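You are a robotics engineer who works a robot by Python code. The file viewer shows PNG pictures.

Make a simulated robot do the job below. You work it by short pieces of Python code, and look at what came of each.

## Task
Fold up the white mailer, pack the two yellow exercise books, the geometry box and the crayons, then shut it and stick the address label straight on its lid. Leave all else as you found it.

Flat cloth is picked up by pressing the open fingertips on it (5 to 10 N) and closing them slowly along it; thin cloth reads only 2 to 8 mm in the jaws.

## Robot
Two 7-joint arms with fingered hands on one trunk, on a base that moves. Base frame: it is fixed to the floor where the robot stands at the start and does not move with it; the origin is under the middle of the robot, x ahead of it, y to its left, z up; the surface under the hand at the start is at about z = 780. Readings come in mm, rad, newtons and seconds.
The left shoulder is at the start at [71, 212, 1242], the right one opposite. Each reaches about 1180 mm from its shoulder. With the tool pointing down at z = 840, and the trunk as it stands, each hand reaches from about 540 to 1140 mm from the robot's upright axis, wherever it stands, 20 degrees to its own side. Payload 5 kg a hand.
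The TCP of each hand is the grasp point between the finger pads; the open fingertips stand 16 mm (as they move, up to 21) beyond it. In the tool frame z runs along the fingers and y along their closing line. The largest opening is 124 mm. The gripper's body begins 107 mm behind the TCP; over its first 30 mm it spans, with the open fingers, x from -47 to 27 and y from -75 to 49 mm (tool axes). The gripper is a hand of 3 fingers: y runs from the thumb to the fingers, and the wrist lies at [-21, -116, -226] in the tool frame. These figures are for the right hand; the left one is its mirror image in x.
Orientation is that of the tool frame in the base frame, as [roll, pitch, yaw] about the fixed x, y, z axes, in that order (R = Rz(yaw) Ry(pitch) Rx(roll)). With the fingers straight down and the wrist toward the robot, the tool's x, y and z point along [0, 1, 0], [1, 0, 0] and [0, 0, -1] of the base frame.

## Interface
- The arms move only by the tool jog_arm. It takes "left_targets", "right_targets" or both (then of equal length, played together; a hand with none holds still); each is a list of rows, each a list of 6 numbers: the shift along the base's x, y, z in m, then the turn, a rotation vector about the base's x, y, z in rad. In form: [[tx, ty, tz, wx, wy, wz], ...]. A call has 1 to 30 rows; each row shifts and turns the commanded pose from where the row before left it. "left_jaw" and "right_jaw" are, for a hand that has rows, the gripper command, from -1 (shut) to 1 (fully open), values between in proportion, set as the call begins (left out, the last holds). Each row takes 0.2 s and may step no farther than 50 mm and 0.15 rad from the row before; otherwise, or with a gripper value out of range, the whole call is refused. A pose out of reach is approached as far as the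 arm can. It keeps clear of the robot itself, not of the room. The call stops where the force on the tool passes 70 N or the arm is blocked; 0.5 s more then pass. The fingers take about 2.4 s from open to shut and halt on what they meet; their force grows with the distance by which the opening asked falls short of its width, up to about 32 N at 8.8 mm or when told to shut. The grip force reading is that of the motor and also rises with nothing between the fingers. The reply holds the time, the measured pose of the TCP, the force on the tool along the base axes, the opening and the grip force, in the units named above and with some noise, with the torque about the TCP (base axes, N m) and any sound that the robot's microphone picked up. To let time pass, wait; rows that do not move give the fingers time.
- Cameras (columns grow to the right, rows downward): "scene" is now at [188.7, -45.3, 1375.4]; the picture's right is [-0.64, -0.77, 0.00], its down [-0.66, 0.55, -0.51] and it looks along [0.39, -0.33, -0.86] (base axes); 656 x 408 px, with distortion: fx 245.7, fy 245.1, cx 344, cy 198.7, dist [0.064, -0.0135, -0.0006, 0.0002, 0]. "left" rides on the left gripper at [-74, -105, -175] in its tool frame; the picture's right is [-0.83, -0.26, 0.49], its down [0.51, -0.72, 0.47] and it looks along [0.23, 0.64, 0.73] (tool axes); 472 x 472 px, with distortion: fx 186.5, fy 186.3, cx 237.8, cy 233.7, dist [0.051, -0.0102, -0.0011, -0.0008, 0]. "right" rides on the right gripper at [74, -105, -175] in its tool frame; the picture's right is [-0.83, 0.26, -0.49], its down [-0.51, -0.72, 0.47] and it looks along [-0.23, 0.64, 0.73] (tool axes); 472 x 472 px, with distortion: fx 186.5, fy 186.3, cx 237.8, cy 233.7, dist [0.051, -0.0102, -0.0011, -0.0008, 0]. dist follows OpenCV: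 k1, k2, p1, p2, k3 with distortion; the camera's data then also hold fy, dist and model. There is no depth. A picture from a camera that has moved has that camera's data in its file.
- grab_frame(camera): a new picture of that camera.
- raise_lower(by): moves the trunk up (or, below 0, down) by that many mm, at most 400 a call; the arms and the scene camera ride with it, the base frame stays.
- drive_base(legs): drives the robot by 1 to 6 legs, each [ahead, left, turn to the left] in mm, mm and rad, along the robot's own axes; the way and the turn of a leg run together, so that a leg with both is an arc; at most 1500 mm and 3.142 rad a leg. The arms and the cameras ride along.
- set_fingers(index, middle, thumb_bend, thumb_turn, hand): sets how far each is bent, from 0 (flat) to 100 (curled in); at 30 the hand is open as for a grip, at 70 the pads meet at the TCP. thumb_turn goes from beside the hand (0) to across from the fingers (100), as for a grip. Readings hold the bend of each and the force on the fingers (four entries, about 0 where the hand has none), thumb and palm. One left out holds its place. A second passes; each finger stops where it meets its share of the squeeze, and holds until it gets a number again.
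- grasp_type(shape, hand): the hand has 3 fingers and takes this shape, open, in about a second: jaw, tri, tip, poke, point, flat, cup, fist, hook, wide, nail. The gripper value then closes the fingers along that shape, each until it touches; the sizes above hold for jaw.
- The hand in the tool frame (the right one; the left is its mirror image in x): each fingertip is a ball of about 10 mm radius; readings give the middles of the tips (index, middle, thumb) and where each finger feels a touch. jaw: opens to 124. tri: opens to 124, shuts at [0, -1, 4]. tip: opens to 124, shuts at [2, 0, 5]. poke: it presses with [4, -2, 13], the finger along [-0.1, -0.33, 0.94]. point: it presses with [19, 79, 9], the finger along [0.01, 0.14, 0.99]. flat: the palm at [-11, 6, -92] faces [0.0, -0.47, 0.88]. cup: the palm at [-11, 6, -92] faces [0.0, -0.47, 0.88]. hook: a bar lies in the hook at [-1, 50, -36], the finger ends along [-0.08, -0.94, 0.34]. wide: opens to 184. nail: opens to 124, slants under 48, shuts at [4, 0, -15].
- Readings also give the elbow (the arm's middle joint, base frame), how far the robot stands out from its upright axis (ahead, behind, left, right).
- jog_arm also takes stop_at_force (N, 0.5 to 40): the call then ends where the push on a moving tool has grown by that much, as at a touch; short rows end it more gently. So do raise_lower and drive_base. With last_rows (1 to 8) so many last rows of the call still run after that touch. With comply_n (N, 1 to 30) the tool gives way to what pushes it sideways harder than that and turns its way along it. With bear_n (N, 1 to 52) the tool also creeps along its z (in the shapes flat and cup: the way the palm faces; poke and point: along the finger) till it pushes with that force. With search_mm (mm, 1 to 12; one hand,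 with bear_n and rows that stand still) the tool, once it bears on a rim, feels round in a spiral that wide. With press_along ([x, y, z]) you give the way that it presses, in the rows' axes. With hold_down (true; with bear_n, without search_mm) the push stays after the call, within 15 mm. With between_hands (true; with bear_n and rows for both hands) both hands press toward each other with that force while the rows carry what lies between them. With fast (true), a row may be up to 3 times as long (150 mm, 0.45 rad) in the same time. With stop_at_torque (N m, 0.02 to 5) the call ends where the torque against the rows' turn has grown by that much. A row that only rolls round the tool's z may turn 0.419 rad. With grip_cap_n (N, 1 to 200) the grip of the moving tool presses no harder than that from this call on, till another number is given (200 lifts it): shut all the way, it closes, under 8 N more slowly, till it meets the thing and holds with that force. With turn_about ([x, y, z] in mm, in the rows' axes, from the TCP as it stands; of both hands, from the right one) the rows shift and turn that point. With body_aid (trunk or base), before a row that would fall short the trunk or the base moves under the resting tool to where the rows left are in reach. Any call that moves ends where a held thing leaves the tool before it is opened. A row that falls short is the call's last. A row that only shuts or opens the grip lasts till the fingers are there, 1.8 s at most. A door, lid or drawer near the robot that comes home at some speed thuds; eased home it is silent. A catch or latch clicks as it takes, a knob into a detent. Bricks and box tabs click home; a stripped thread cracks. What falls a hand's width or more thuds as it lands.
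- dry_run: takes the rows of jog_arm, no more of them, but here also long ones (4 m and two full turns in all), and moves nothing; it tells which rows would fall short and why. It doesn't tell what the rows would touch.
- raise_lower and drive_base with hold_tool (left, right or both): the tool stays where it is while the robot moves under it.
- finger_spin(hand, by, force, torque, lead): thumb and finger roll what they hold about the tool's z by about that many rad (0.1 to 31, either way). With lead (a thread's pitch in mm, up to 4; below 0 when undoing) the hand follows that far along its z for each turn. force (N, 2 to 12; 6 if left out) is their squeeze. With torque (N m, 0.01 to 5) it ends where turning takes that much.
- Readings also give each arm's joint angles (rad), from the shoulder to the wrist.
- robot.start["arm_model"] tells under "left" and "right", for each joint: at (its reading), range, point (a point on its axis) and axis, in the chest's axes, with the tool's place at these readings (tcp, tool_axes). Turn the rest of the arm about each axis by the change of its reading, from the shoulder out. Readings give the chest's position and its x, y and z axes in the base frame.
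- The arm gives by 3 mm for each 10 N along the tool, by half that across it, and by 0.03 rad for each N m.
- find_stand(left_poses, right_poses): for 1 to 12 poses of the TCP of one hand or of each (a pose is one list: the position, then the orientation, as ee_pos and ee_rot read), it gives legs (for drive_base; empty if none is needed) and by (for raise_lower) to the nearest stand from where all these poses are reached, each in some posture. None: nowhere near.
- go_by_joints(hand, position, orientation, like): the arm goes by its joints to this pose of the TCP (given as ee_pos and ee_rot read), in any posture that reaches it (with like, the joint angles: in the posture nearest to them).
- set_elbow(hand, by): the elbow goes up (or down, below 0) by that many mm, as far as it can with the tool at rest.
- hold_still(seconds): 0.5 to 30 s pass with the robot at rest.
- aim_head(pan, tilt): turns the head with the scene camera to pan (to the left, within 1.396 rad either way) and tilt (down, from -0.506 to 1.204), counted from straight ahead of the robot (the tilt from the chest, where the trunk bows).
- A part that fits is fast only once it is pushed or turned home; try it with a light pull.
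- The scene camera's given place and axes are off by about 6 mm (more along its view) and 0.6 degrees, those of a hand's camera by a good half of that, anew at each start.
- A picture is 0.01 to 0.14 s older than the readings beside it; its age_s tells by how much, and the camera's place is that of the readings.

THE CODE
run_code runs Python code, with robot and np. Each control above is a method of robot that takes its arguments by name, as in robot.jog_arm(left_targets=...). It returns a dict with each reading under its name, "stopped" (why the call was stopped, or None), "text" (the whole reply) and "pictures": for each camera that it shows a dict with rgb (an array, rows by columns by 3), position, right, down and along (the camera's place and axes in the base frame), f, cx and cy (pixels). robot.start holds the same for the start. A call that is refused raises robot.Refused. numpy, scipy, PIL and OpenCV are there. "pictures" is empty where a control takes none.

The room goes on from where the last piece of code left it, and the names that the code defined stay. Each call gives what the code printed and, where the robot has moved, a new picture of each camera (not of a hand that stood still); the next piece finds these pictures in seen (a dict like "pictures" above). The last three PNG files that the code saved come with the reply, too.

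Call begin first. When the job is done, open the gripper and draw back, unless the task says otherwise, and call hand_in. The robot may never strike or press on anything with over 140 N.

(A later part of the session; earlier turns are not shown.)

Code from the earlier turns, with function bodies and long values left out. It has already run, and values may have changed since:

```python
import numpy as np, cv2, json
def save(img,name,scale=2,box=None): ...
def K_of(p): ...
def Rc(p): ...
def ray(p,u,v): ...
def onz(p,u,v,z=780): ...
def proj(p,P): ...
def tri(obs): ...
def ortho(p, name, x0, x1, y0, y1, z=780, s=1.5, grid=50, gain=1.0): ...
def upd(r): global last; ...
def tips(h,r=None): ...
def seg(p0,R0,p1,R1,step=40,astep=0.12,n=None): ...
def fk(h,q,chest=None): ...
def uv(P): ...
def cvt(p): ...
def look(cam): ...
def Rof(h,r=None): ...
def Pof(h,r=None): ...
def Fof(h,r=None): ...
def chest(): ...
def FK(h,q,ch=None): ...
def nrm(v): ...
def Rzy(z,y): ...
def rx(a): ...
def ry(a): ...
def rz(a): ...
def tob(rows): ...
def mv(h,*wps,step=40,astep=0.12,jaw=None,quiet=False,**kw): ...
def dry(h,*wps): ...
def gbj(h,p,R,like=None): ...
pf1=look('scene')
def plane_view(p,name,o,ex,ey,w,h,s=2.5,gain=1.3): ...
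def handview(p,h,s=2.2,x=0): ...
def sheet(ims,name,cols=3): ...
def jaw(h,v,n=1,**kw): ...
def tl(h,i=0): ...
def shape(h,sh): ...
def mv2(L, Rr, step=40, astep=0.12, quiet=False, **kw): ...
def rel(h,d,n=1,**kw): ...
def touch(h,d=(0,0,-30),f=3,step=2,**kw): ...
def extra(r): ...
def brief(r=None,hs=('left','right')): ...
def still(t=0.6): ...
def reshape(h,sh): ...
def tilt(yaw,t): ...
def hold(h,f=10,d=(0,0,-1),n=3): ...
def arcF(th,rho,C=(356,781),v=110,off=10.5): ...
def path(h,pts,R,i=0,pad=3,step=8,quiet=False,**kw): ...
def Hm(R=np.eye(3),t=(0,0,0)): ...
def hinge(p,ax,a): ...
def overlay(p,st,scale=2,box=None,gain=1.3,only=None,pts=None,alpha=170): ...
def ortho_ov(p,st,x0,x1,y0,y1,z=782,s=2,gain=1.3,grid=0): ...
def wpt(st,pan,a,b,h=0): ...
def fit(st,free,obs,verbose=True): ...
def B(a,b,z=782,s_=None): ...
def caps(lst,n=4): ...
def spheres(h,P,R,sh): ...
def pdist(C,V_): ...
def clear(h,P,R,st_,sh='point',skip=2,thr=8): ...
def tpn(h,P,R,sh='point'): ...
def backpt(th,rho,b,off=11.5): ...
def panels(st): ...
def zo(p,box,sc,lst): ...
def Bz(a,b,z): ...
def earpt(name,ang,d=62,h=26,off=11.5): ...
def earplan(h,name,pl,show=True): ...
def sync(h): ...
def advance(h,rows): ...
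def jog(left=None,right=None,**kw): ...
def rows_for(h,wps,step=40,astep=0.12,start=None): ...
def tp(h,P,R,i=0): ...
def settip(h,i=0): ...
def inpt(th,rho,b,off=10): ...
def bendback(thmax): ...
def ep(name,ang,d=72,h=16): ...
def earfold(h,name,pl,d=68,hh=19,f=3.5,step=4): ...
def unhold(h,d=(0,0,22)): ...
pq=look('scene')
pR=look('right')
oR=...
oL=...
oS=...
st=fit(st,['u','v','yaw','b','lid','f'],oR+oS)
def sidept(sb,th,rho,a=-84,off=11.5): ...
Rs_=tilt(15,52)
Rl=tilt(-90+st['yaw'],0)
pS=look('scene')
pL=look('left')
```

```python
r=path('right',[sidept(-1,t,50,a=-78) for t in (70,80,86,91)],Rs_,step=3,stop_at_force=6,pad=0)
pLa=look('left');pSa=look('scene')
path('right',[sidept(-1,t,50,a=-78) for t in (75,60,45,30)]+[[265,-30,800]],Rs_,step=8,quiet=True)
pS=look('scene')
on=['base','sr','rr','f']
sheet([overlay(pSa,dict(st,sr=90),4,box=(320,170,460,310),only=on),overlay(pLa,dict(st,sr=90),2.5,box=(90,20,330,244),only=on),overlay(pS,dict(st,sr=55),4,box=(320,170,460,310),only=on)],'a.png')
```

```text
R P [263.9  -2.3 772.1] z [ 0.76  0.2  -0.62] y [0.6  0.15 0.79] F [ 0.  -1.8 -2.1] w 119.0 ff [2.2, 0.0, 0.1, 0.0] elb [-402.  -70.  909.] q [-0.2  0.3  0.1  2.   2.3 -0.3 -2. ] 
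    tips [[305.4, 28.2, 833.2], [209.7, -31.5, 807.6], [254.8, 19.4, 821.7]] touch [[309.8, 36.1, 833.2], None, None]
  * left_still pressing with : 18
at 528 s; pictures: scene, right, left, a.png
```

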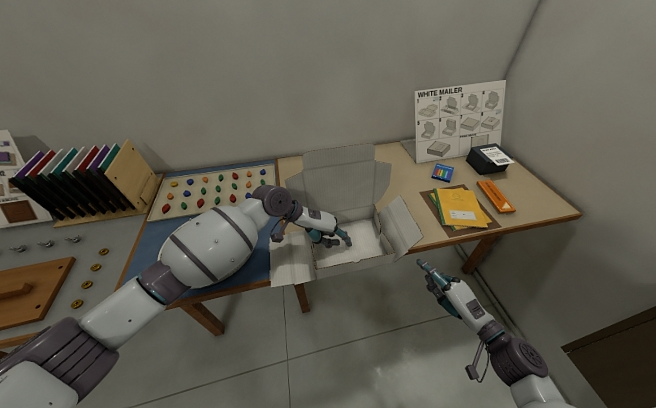

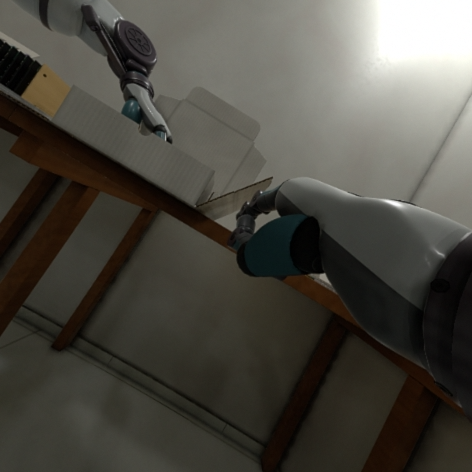

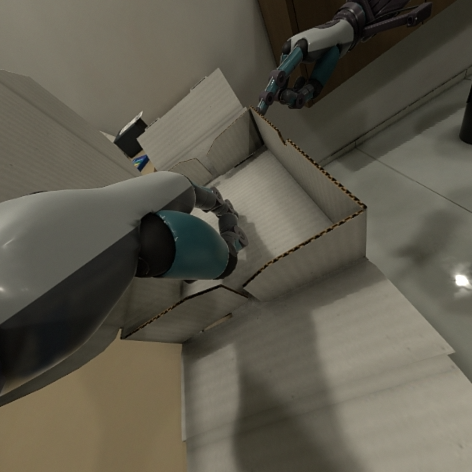

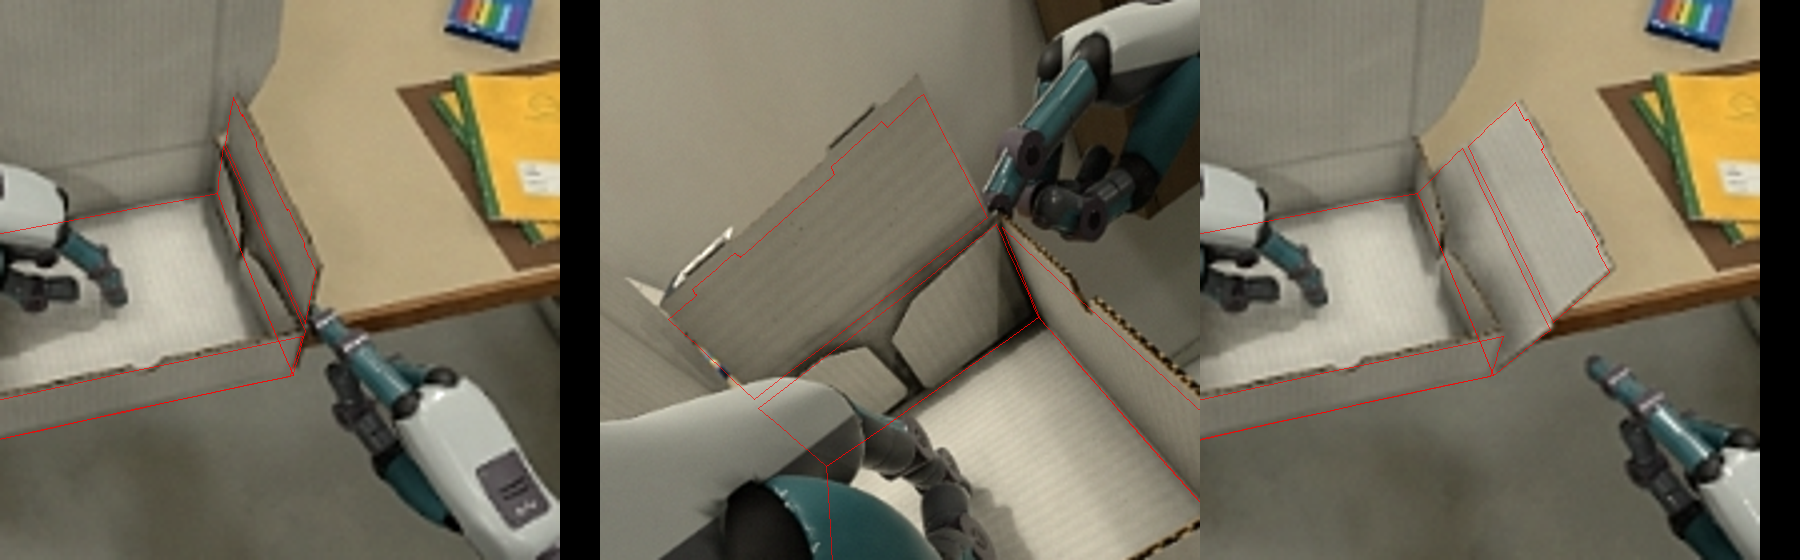

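```python
st['sr']=55
def flappt(side,th,psi,rho=38,a=20,off=11.5):
    sb=1 if side=='l' else -1
    return wpt(dict(st,**{'s'+side:th,'r'+side:psi}),'r'+side,a,sb*(190+rho),-off)
plR=[(45,0,38),(55,0,38),(68,5,38),(80,12,36),(90,20,34),(90,35,30),(90,50,26),(90,65,22),(90,80,18),(90,92,15),(90,102,15)]
for th,ps,t in plR:
    P=flappt('r',th,ps);print(th,ps,P.round(),clear('right',*tp('right',P,tilt(88,t)),dict(st,sr=max(th,55),rr=ps),skip=3,thr=5))
w=[tp('right',[270,-120,850],tilt(40,42)),tp('right',[390,-110,860],tilt(88,38)),tp('right',flappt('r',45,0),tilt(88,38))]
dry('right',*w)
mv('right',*w,step=25)
```

```text
45 0 [406. -40. 850.] {}
55 0 [406. -27. 864.] {}
68 5 [405.  -4. 880.] {}
80 12 [405.  23. 889.] {}
90 20 [404.  48. 892.] {}
90 35 [404.  59. 889.] {}
90 50 [403.  69. 885.] {}
90 65 [403.  77. 878.] {}
90 80 [403.  84. 869.] {}
90 92 [403.  87. 860.] {}
90 102 [403.  89. 853.] {}
every row is in reach
R P [ 423.4 -102.8  805.1] z [ 0.02  0.61 -0.79] y [0.03 0.79 0.61] F [-0.4 -0.4  0. ] w 0.0 ff [0.0, 0.0, 0.1, 0.0] elb [  24. -231. 1023.] q [ 0.9  0.7 -0.4  0.9  2.1 -1.7 -1.8] 
    tips [[406.5, -40.9, 852.7], [436.1, -152.7, 854.1], [400.3, -93.1, 854.0]] 
  * left_still pressing with : 18
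at 531 s; pictures: scene, right, left
```

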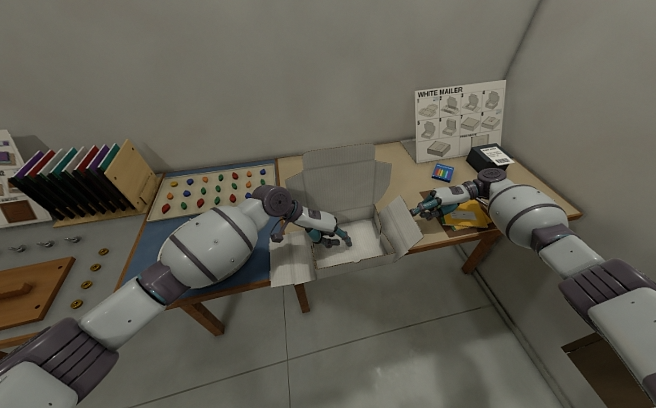

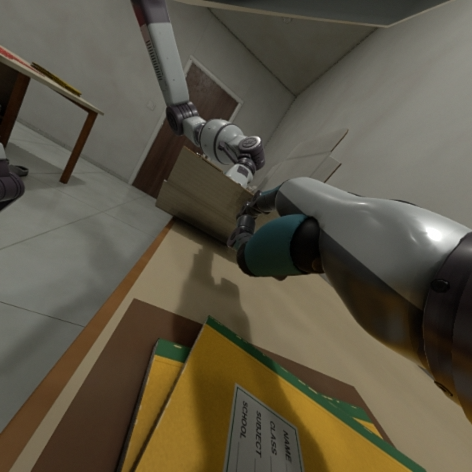

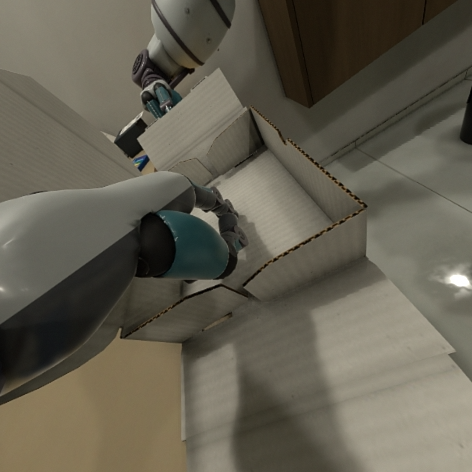

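```python
r=path('right',[flappt('r',th,ps) for th,ps,t in plR[1:7]],[tilt(88,t) for *_,t in plR[1:7]],step=5,stop_at_force=10,pad=0)
brief(hs=('left',))
pS=look('scene');pL=look('left')
sheet([overlay(pS,dict(st,sr=90,rr=50),5,box=(320,170,460,310),only=on),overlay(pL,dict(st,sr=90,rr=50),3,box=(90,20,330,244),only=on)],'a.png')
```

```text
R P [419.7  -5.3 853.2] z [ 0.01  0.44 -0.9 ] y [0.03 0.9  0.44] F [ 0.5 -3.7  1.1] w 119.1 ff [3.0, 0.0, 0.1, 0.1] elb [  -5. -257. 1032.] q [ 0.8  0.8 -0.5  1.4  2.  -1.4 -1.5] 
    tips [[402.9, 64.8, 887.6], [432.9, -44.4, 911.0], [396.9, 13.9, 899.3]] touch [[399.0, 74.9, 884.6], None, None]
  * left_still pressing with : 18
L P [397.7 240.3 785.1] z [-0.01 -0.05 -1.  ] y [ 0.02 -1.    0.05] F [-0.3  1.  18.3] w 119.2 ff [17.8, 0.0, 0.0, 0.0] elb [ 115.  693. 1008.] q [ 1.1  0.5 -1.   1.6  1.3 -1.1 -0.8] 
    tips [[381.0, 163.0, 788.9], [412.6, 253.4, 853.3], [376.1, 204.8, 818.7]] touch [[378.6, 157.9, 782.8], None, None]
  * left_still pressing with : 18
at 537 s; pictures: scene, right, left, a.png
```

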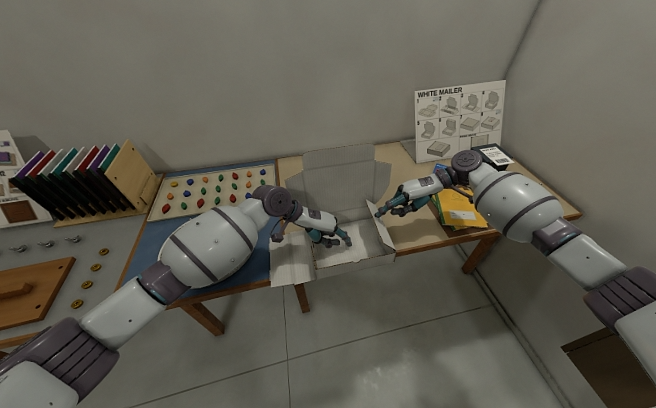

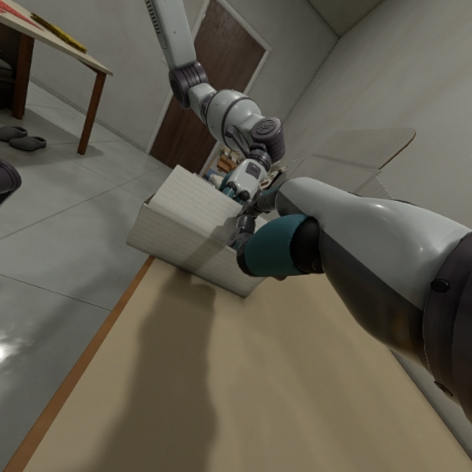

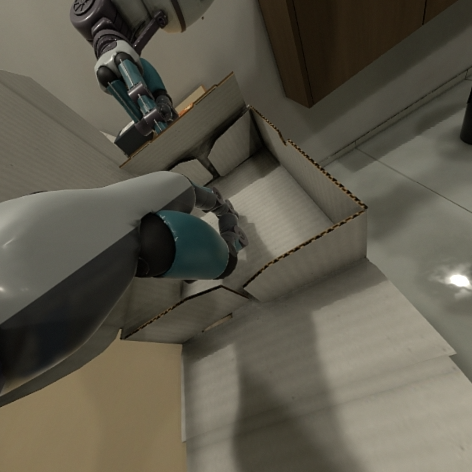

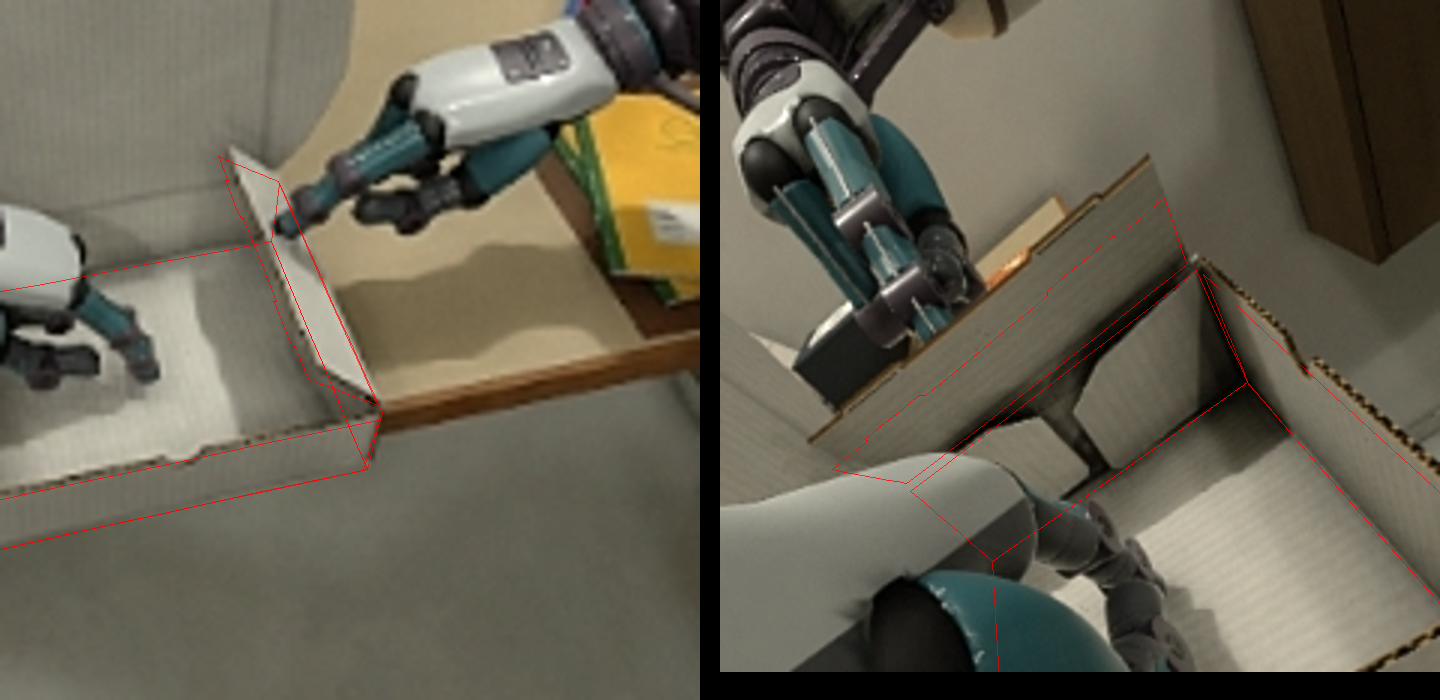

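```python
pl=[(90,65,22),(90,80,18),(90,92,15),(90,104,15),(90,112,15)]
r=path('right',[flappt('r',th,ps,rho=36) for th,ps,t in pl],[tilt(88,t) for *_,t in pl],step=4,stop_at_force=10,pad=0)
brief(hs=('left',))
pS=look('scene');pL=look('left');pR=look('right')
sheet([overlay(pS,dict(st,sr=90,rr=105),4,box=(320,170,460,310),only=on),overlay(pL,dict(st,sr=90,rr=105),2.5,box=(90,20,330,244),only=on),overlay(pR,dict(st,sr=90,rr=105),2.5,box=(90,120,330,344),only=on)],'a.png')
```

```text
R P [418.9   9.2 830.3] z [ 0.01  0.27 -0.96] y [0.03 0.96 0.27] F [0.3 0.  3.3] w 119.1 ff [3.3, 0.0, 0.0, 0.1] elb [   3. -258. 1036.] q [ 0.9  0.8 -0.6  1.4  1.8 -1.3 -1.4] 
    tips [[401.9, 84.7, 852.2], [432.2, -18.5, 894.4], [396.2, 36.7, 872.1]] touch [[402.3, 85.0, 845.5], None, None]
  * left_still pressing with : 18
L P [397.6 240.4 785.2] z [-0.01 -0.05 -1.  ] y [ 0.03 -1.    0.05] F [-0.3  1.1 19.3] w 0.2 ff [18.1, 0.0, 0.0, 0.1] elb [ 116.  693. 1009.] q [ 1.1  0.5 -1.   1.6  1.3 -1.1 -0.8] 
    tips [[381.1, 163.0, 789.0], [412.2, 253.5, 853.4], [376.0, 204.8, 818.8]] touch [[379.9, 159.6, 782.1], None, None]
  * left_still pressing with : 18
at 540 s; pictures: scene, right, left, a.png
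```

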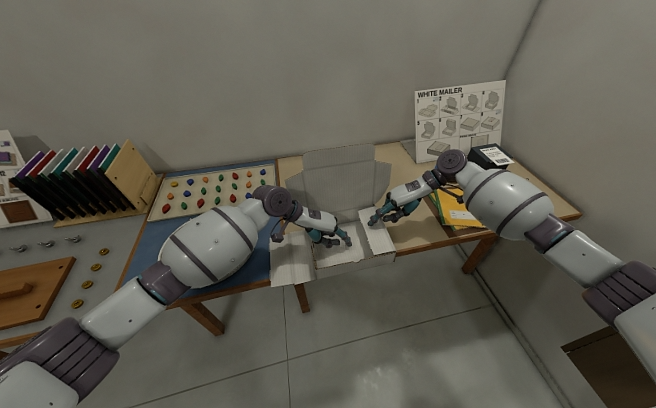

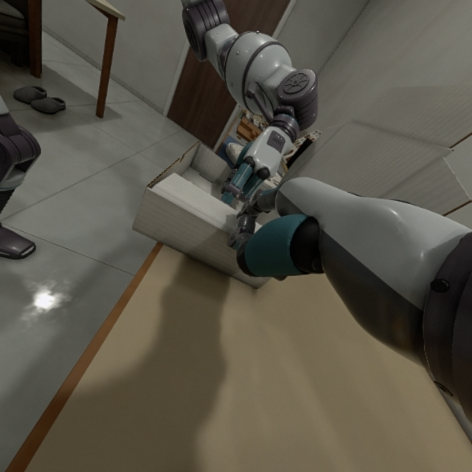

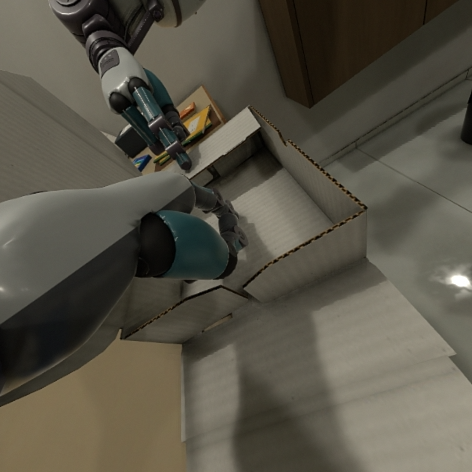

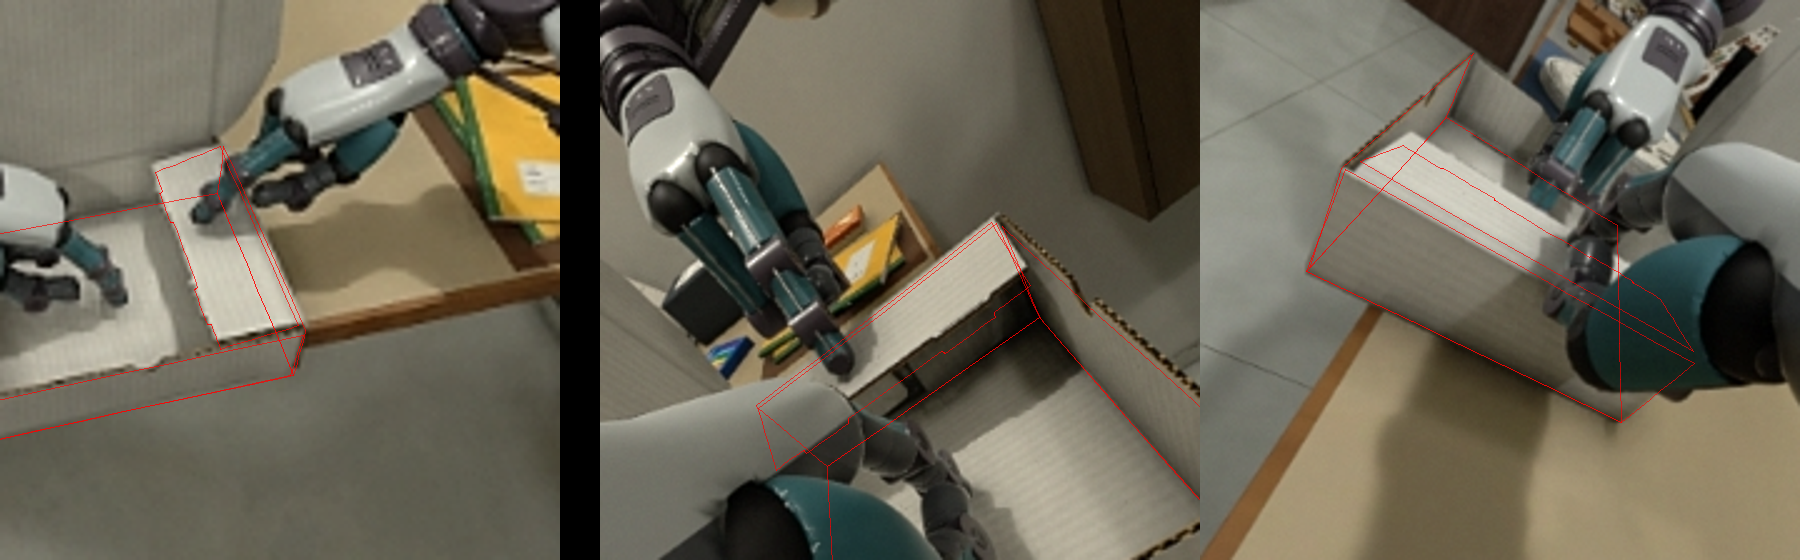

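```python
r=path('right',[B(20,-80,843)],tilt(88,15),step=3,stop_at_force=6,pad=0)
unhold('left',(0,0,20));settip('left')
Rl=tilt(-90+st['yaw'],0)
mv('left',tp('left',B(-22,-5,870),Rl),tp('left',B(-22,-68,862),Rl),step=15)
r=touch('left',(0,0,-30),f=1.8,step=1.5)
brief(hs=('right',))
pS=look('scene');pL=look('left');pR=look('right')
sheet([overlay(pS,dict(st,sr=90,rr=112),4,box=(320,170,460,310),only=on),overlay(pL,dict(st,sr=90,rr=112),2.5,box=(120,100,360,324),only=on),overlay(pR,dict(st,sr=90,rr=112),2.5,box=(90,120,330,344),only=on)],'a.png')
```

```text
R P [420.1   7.1 825.5] z [ 0.01  0.27 -0.96] y [0.03 0.96 0.27] F [-0.2  1.1  3.1] w 0.0 ff [3.6, 0.0, 0.1, 0.0] elb [   3. -255. 1037.] q [ 0.9  0.8 -0.6  1.4  1.8 -1.3 -1.4] 
    tips [[404.9, 84.1, 846.3], [433.4, -20.6, 889.6], [397.5, 34.6, 867.3]] touch [[403.8, 81.8, 839.1], None, None]
  * left_still pressing with : 18
L P [377.1 173.2 862. ] z [-0. -0. -1.] y [ 0.02 -1.    0.  ] F [-0.7  0.1 -0.4] w 119.1 ff [0.0, 0.0, 0.0, 0.1] elb [ 151.  650. 1024.] q [ 1.2  0.4 -1.1  1.7  1.2 -1.2 -0.5] 
    tips [[361.0, 95.8, 862.2], [391.2, 182.9, 930.9], [355.2, 136.1, 893.6]] 
STOPPED: stopped in row 17 (left hand): the force on the tool changed by as much as was asked; the commanded pose now l
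L P [376.7 174.1 839. ] z [-0.   -0.01 -1.  ] y [ 0.03 -1.    0.01] F [ 0.7 -0.3  0.7] w 0.0 ff [1.2, 0.0, 0.0, 0.0] elb [ 146.  656. 1018.] q [ 1.1  0.4 -1.1  1.7  1.2 -1.2 -0.6] 
    tips [[360.3, 95.8, 839.7], [390.8, 184.1, 907.8], [354.9, 137.0, 870.7]] touch [[364.4, 87.3, 832.3], None, None]
STOPPED: stopped in row 17 (left hand): the force on the tool changed by as much as was asked; the commanded pose now l
R P [419.5   6.2 824.2] z [ 0.01  0.26 -0.96] y [0.03 0.96 0.26] F [ 1.  -0.5  1.1] w 119.1 ff [0.5, 0.0, 0.0, 0.0] elb [   3. -255. 1037.] q [ 0.9  0.8 -0.6  1.4  1.8 -1.3 -1.4] 
    tips [[403.2, 81.5, 845.0], [432.9, -21.0, 888.5], [396.9, 34.0, 865.8]] touch [[403.1, 78.9, 836.5], None, None]
at 550 s; pictures: scene, right, left, a.png
```

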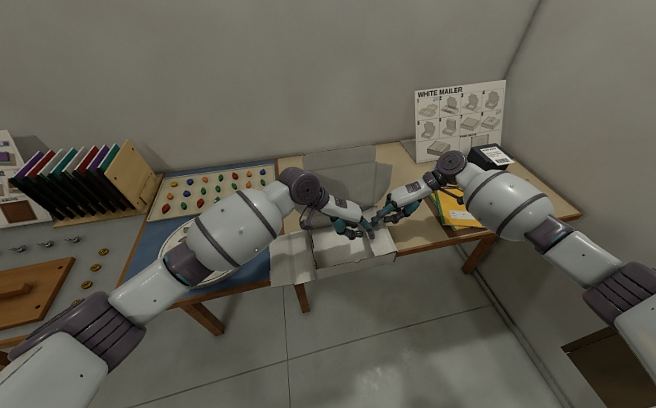

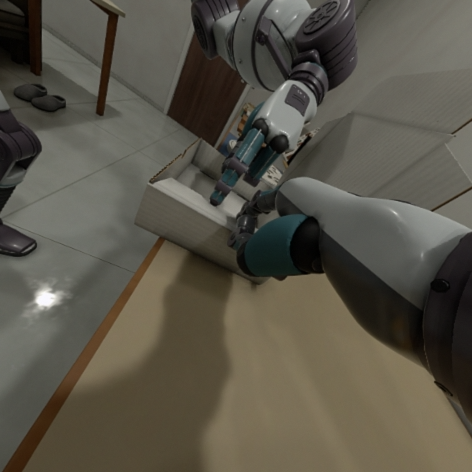

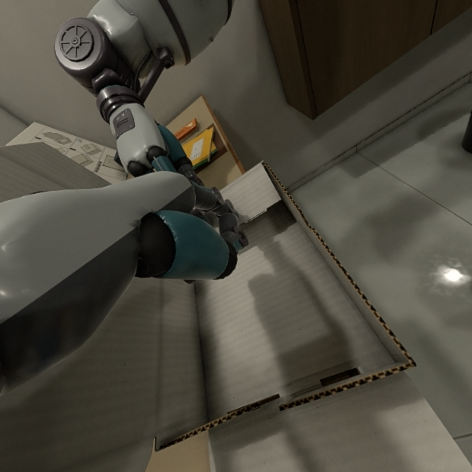

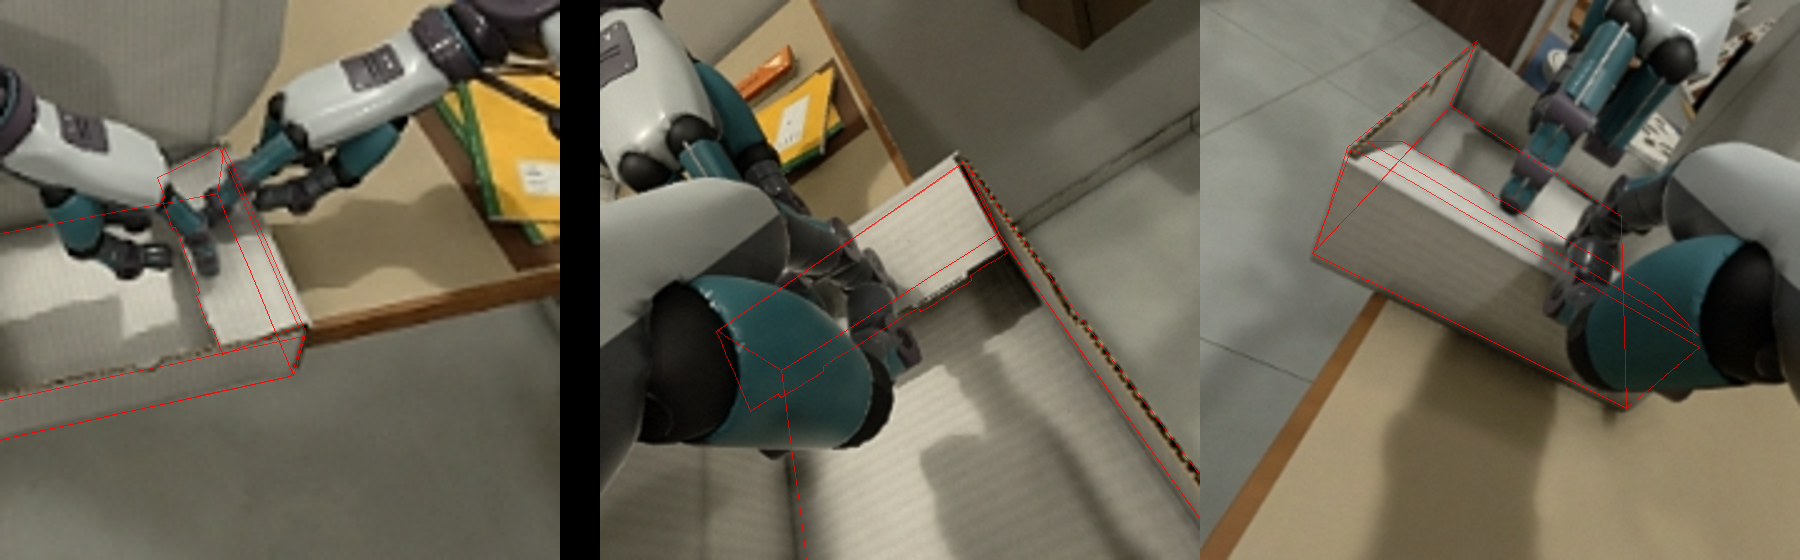

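```python
Rr_=tilt(90,22)
path('right',[B(20,-82,866),B(5,-150,868),B(-18,-152,822),B(-18,-140,822)],[tilt(88,15),Rr_,Rr_,Rr_],step=10,quiet=True)
path('right',[B(-18,-133,822)],Rr_,step=1.5,stop_at_force=3,pad=0)
still(0.5);brief()
pS=look('scene');pL=look('left');pR=look('right')
sheet([overlay(pS,dict(st,sr=90,rr=112),4,box=(320,170,460,310),only=on),overlay(pL,dict(st,sr=90,rr=112),2.5,box=(120,100,360,324),only=on),overlay(pR,dict(st,sr=90,rr=112),2.5,box=(90,100,330,324),only=on)],'a.png')
```

```text
R P [384.6 -44.3 796. ] z [ 0.    0.38 -0.92] y [-0.    0.92  0.38] F [ 0.3 -1.6 -0.5] w 119.1 ff [1.6, 0.1, 0.0, 0.0] elb [ -32. -265. 1029.] q [ 0.8  0.8 -0.5  1.3  2.  -1.4 -1.6] 
    tips [[365.1, 26.4, 824.1], [398.9, -78.8, 856.4], [360.9, -22.8, 840.7]] touch [[370.5, 37.6, 821.2], None, None]
L P [377.2 173.3 839.9] z [ 0. -0. -1.] y [ 0.03 -1.    0.  ] F [0.4 1.2 1.5] w 0.1 ff [1.6, 0.0, 0.1, 0.1] elb [ 147.  652. 1018.] q [ 1.1  0.4 -1.1  1.7  1.2 -1.2 -0.6] 
    tips [[360.8, 95.6, 840.1], [391.1, 183.2, 908.8], [355.3, 136.2, 871.5]] touch [[365.0, 87.2, 831.9], None, None]
R P [384.4 -44.2 795.9] z [ 0.01  0.38 -0.92] y [-0.    0.92  0.38] F [ 0.1 -1.6 -0.2] w 119.1 ff [1.4, 0.0, 0.0, 0.0] elb [ -32. -265. 1029.] q [ 0.8  0.8 -0.5  1.3  2.  -1.4 -1.6] 
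    tips [[365.2, 26.8, 825.5], [398.4, -78.7, 856.4], [360.6, -22.6, 840.4]] touch [[370.1, 37.4, 820.9], None, None]
at 557 s; pictures: scene, right, a.png
```

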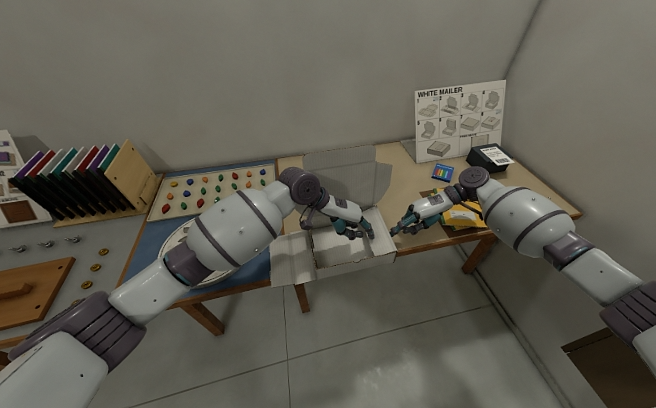

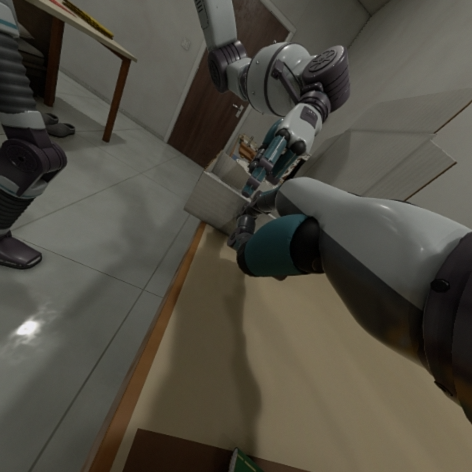

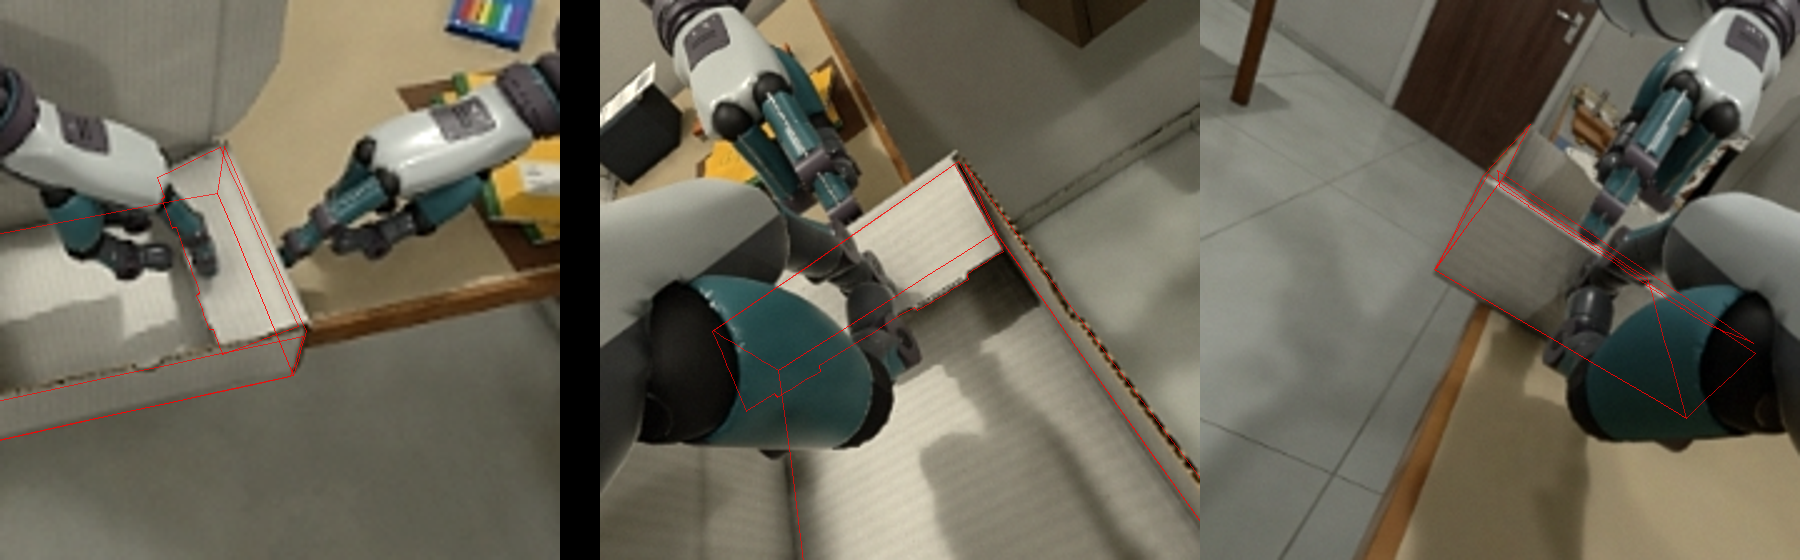

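```python
r=path('left',[B(-20,b_,z_) for b_,z_ in [(-71,834),(-75,827),(-80,820),(-86,814)]],Rl,step=2.5,stop_at_force=7,pad=0)
brief(hs=('right',))
pS=look('scene');pL=look('left')
sheet([overlay(pS,dict(st,sr=90,rr=150),5,box=(320,170,460,310),only=on),overlay(pL,dict(st,sr=90,rr=150),3,box=(140,100,380,334),only=['base'])],'a.png')
```

```text
L P [379.1 154.8 815.4] z [ 0. -0. -1.] y [ 0.02 -1.    0.  ] F [-0.2  2.2  2.6] w 0.1 ff [3.2, 0.1, 0.0, 0.1] elb [ 146.  631. 1010.] q [ 1.1  0.4 -1.1  1.6  1.2 -1.1 -0.6] 
    tips [[362.1, 76.8, 816.0], [393.2, 164.4, 884.3], [357.1, 117.7, 846.9]] touch [[367.0, 67.6, 808.1], None, None]
R P [384.5 -44.7 795.9] z [ 0.01  0.38 -0.92] y [-0.    0.92  0.38] F [ 0.5 -3.4 -1.3] w 0.2 ff [3.3, 0.1, 0.0, 0.0] elb [ -32. -265. 1029.] q [ 0.8  0.8 -0.5  1.3  2.  -1.4 -1.6] 
    tips [[365.3, 26.3, 825.6], [398.6, -79.2, 856.4], [360.8, -23.1, 840.5]] touch [[370.5, 38.1, 821.3], None, None]
at 560 s; pictures: scene, right, left, a.png
```

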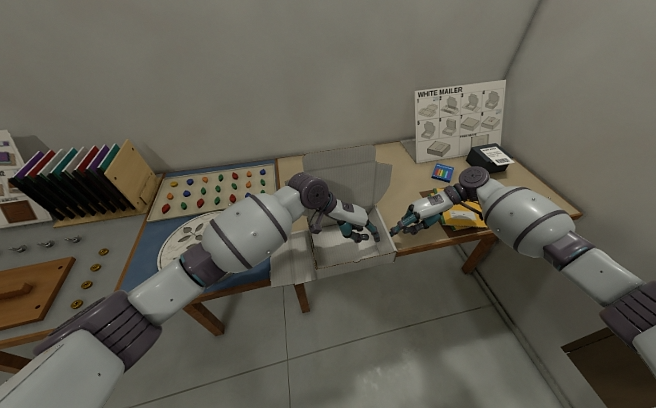

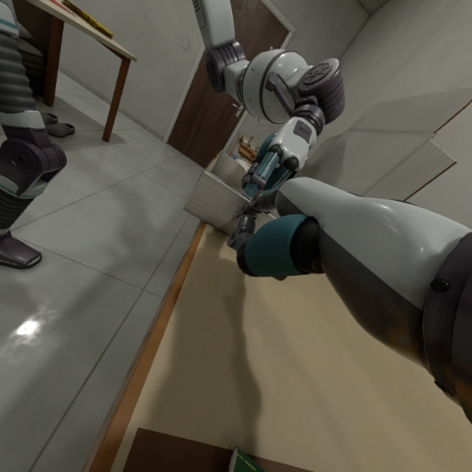

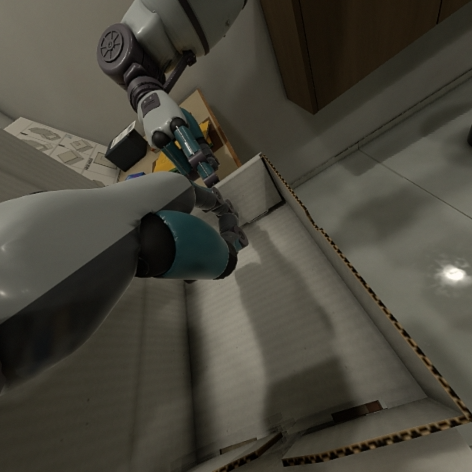

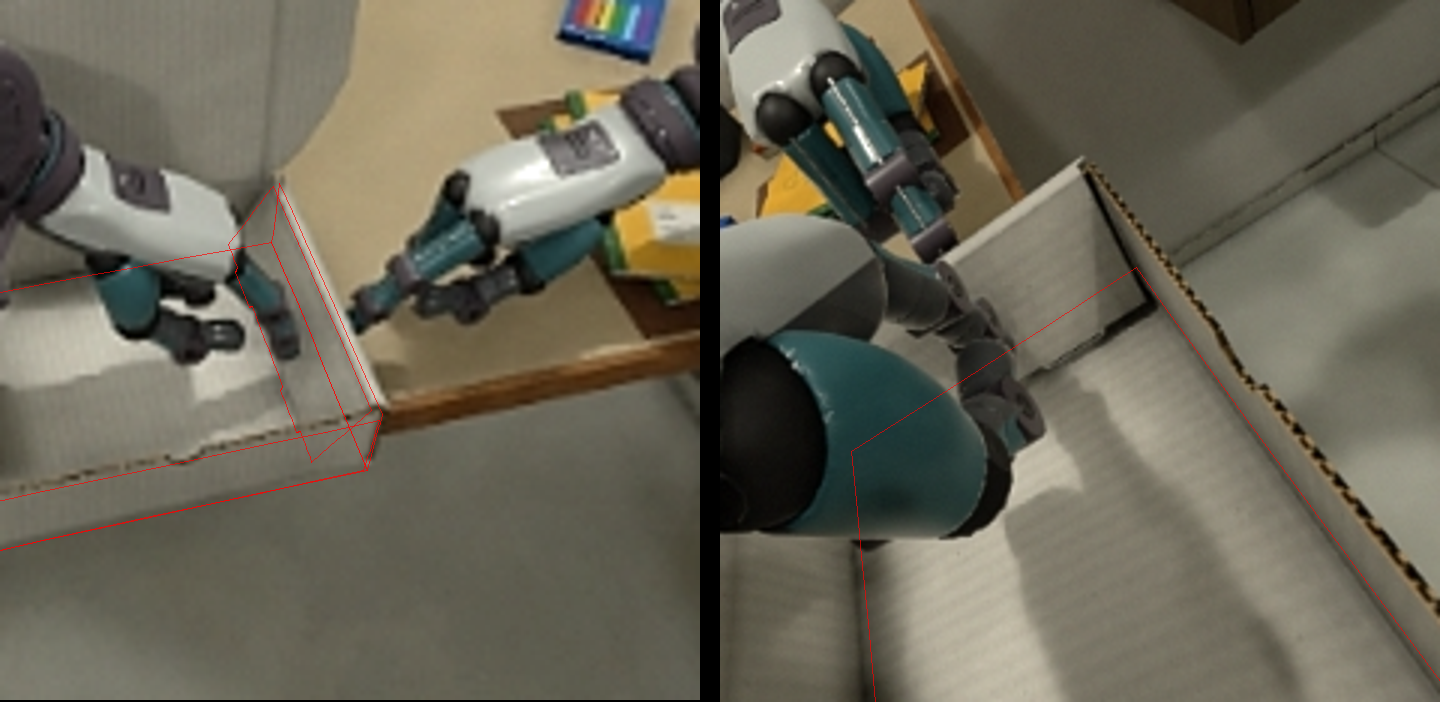

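```python
r=path('left',[B(-20,b_,z_) for b_,z_ in [(-93,810),(-100,808),(-107,807),(-111,807)]],Rl,step=1.5,stop_at_force=9,pad=0)
brief(hs=('right',))
pS=look('scene');pL=look('left')
sheet([overlay(pS,dict(st,sr=90,rr=180),5,box=(320,170,460,310),only=['base']),overlay(pL,None,5,box=(200,120,340,260))],'a.png')
```

```text
STOPPED: stopped in row 12 (left hand): the force on the tool changed by as much as was asked; the commanded pose now l
L P [380.9 144.6 809.5] z [ 0. -0. -1.] y [ 0.02 -1.    0.  ] F [-0.2  7.1  1.2] w 0.1 ff [7.4, 0.0, 0.0, 0.0] elb [ 150.  627. 1009.] q [ 1.1  0.3 -1.1  1.6  1.2 -1.1 -0.6] 
    tips [[362.4, 67.4, 809.2], [395.0, 154.1, 878.4], [358.7, 107.6, 841.0]] touch [[368.3, 58.0, 801.4], None, None]
STOPPED: stopped in row 12 (left hand): the force on the tool changed by as much as was asked; the commanded pose now l
R P [385.3 -46.3 794. ] z [ 0.    0.38 -0.92] y [-0.    0.92  0.38] F [ 0.5 -7.  -0.2] w 119.1 ff [6.2, 0.0, 0.0, 0.1] elb [ -32. -265. 1029.] q [ 0.8  0.8 -0.5  1.3  2.  -1.4 -1.6] 
    tips [[365.9, 24.5, 823.9], [399.6, -81.0, 854.4], [361.6, -24.9, 838.7]] touch [[371.4, 34.8, 819.8], None, None]
at 563 s; pictures: scene, right, left, a.png
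```

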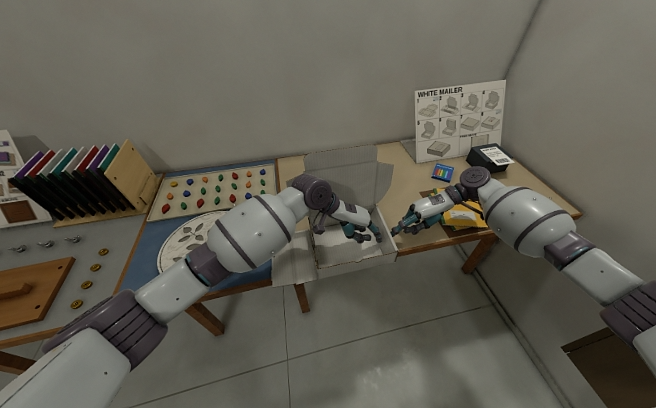

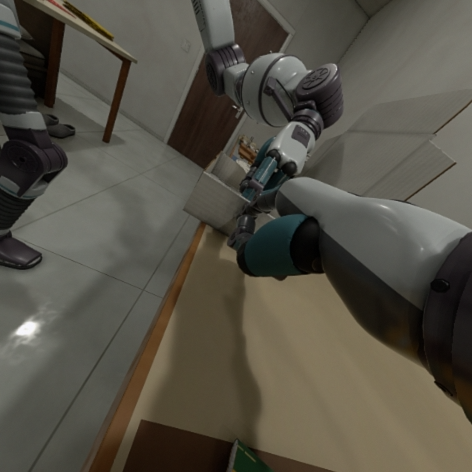

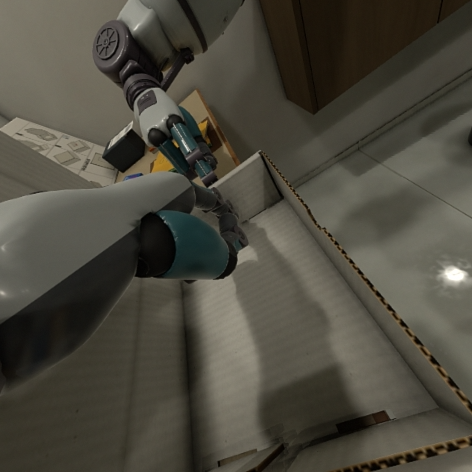

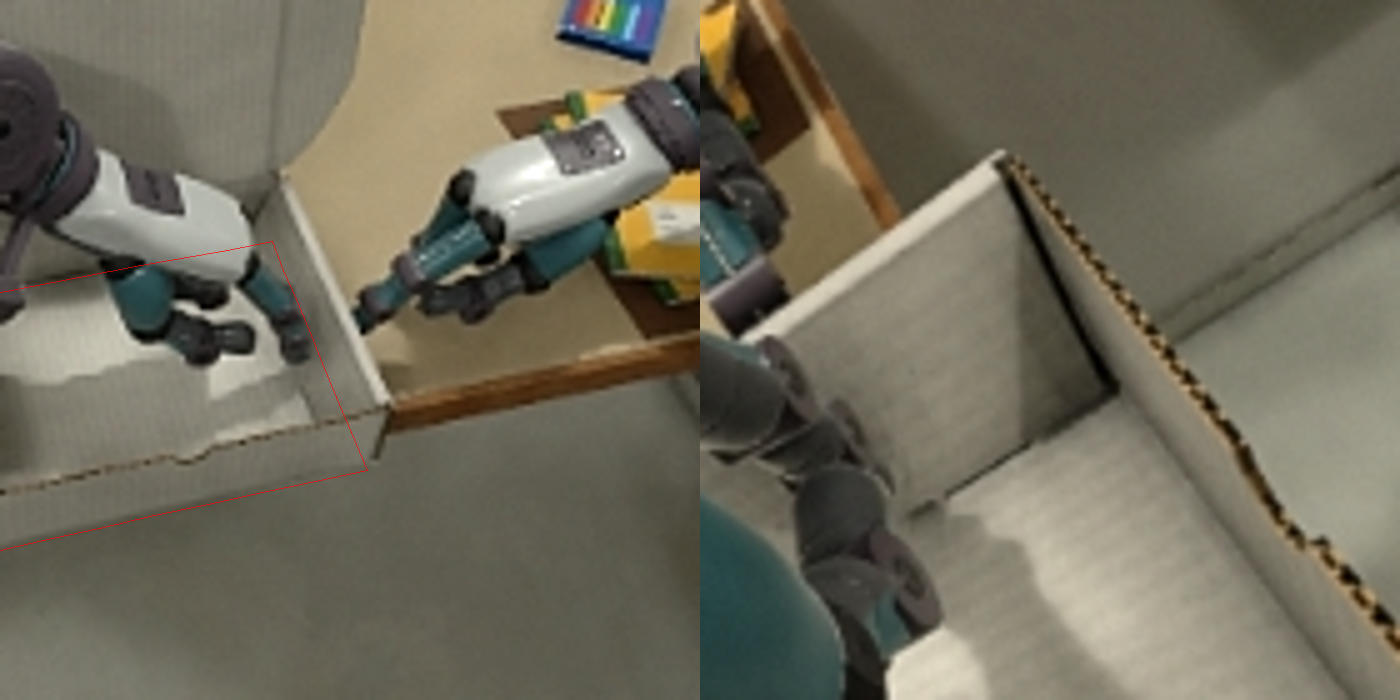

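```python
n=16
r=jog(left=[[0,-0.0013,0,0,0,0]]*n,right=[[0,0.0005,0,0,0,0]]*n,stop_at_force=20);brief(r)
pS=look('scene');pL=look('left')
sheet([overlay(pS,dict(st,sr=90,rr=180),5,box=(320,170,460,310),only=['base']),overlay(pL,None,5,box=(200,120,340,260))],'a.png')
```

```text
STOPPED: stopped in row 13 (left hand): the force on the tool changed by as much as was asked; the commanded pose now l
L P [382.9 140.9 809.6] z [-0.   -0.01 -1.  ] y [ 0.   -1.    0.01] F [-1.6 19.7  2.2] w 0.1 ff [20.7, 0.0, 0.0, 0.0] elb [ 150.  619. 1004.] q [ 1.1  0.3 -1.1  1.6  1.2 -1.1 -0.6] 
    tips [[363.9, 62.1, 812.3], [397.4, 150.7, 878.4], [360.3, 104.4, 841.5]] touch [[369.0, 52.7, 802.6], None, None]
R P [385.7 -51.  796.5] z [ 0.    0.4  -0.92] y [-0.01  0.92  0.4 ] F [  0.9 -19.7  -2. ] w 119.1 ff [20.0, 0.1, 0.0, 0.1] elb [ -29. -265. 1031.] q [ 0.8  0.8 -0.5  1.3  2.  -1.4 -1.6] 
    tips [[367.2, 19.5, 826.9], [400.1, -86.5, 856.4], [361.8, -30.4, 841.4]] touch [[371.1, 29.1, 823.8], None, None]
at 567 s; pictures: scene, right, left, a.png
```

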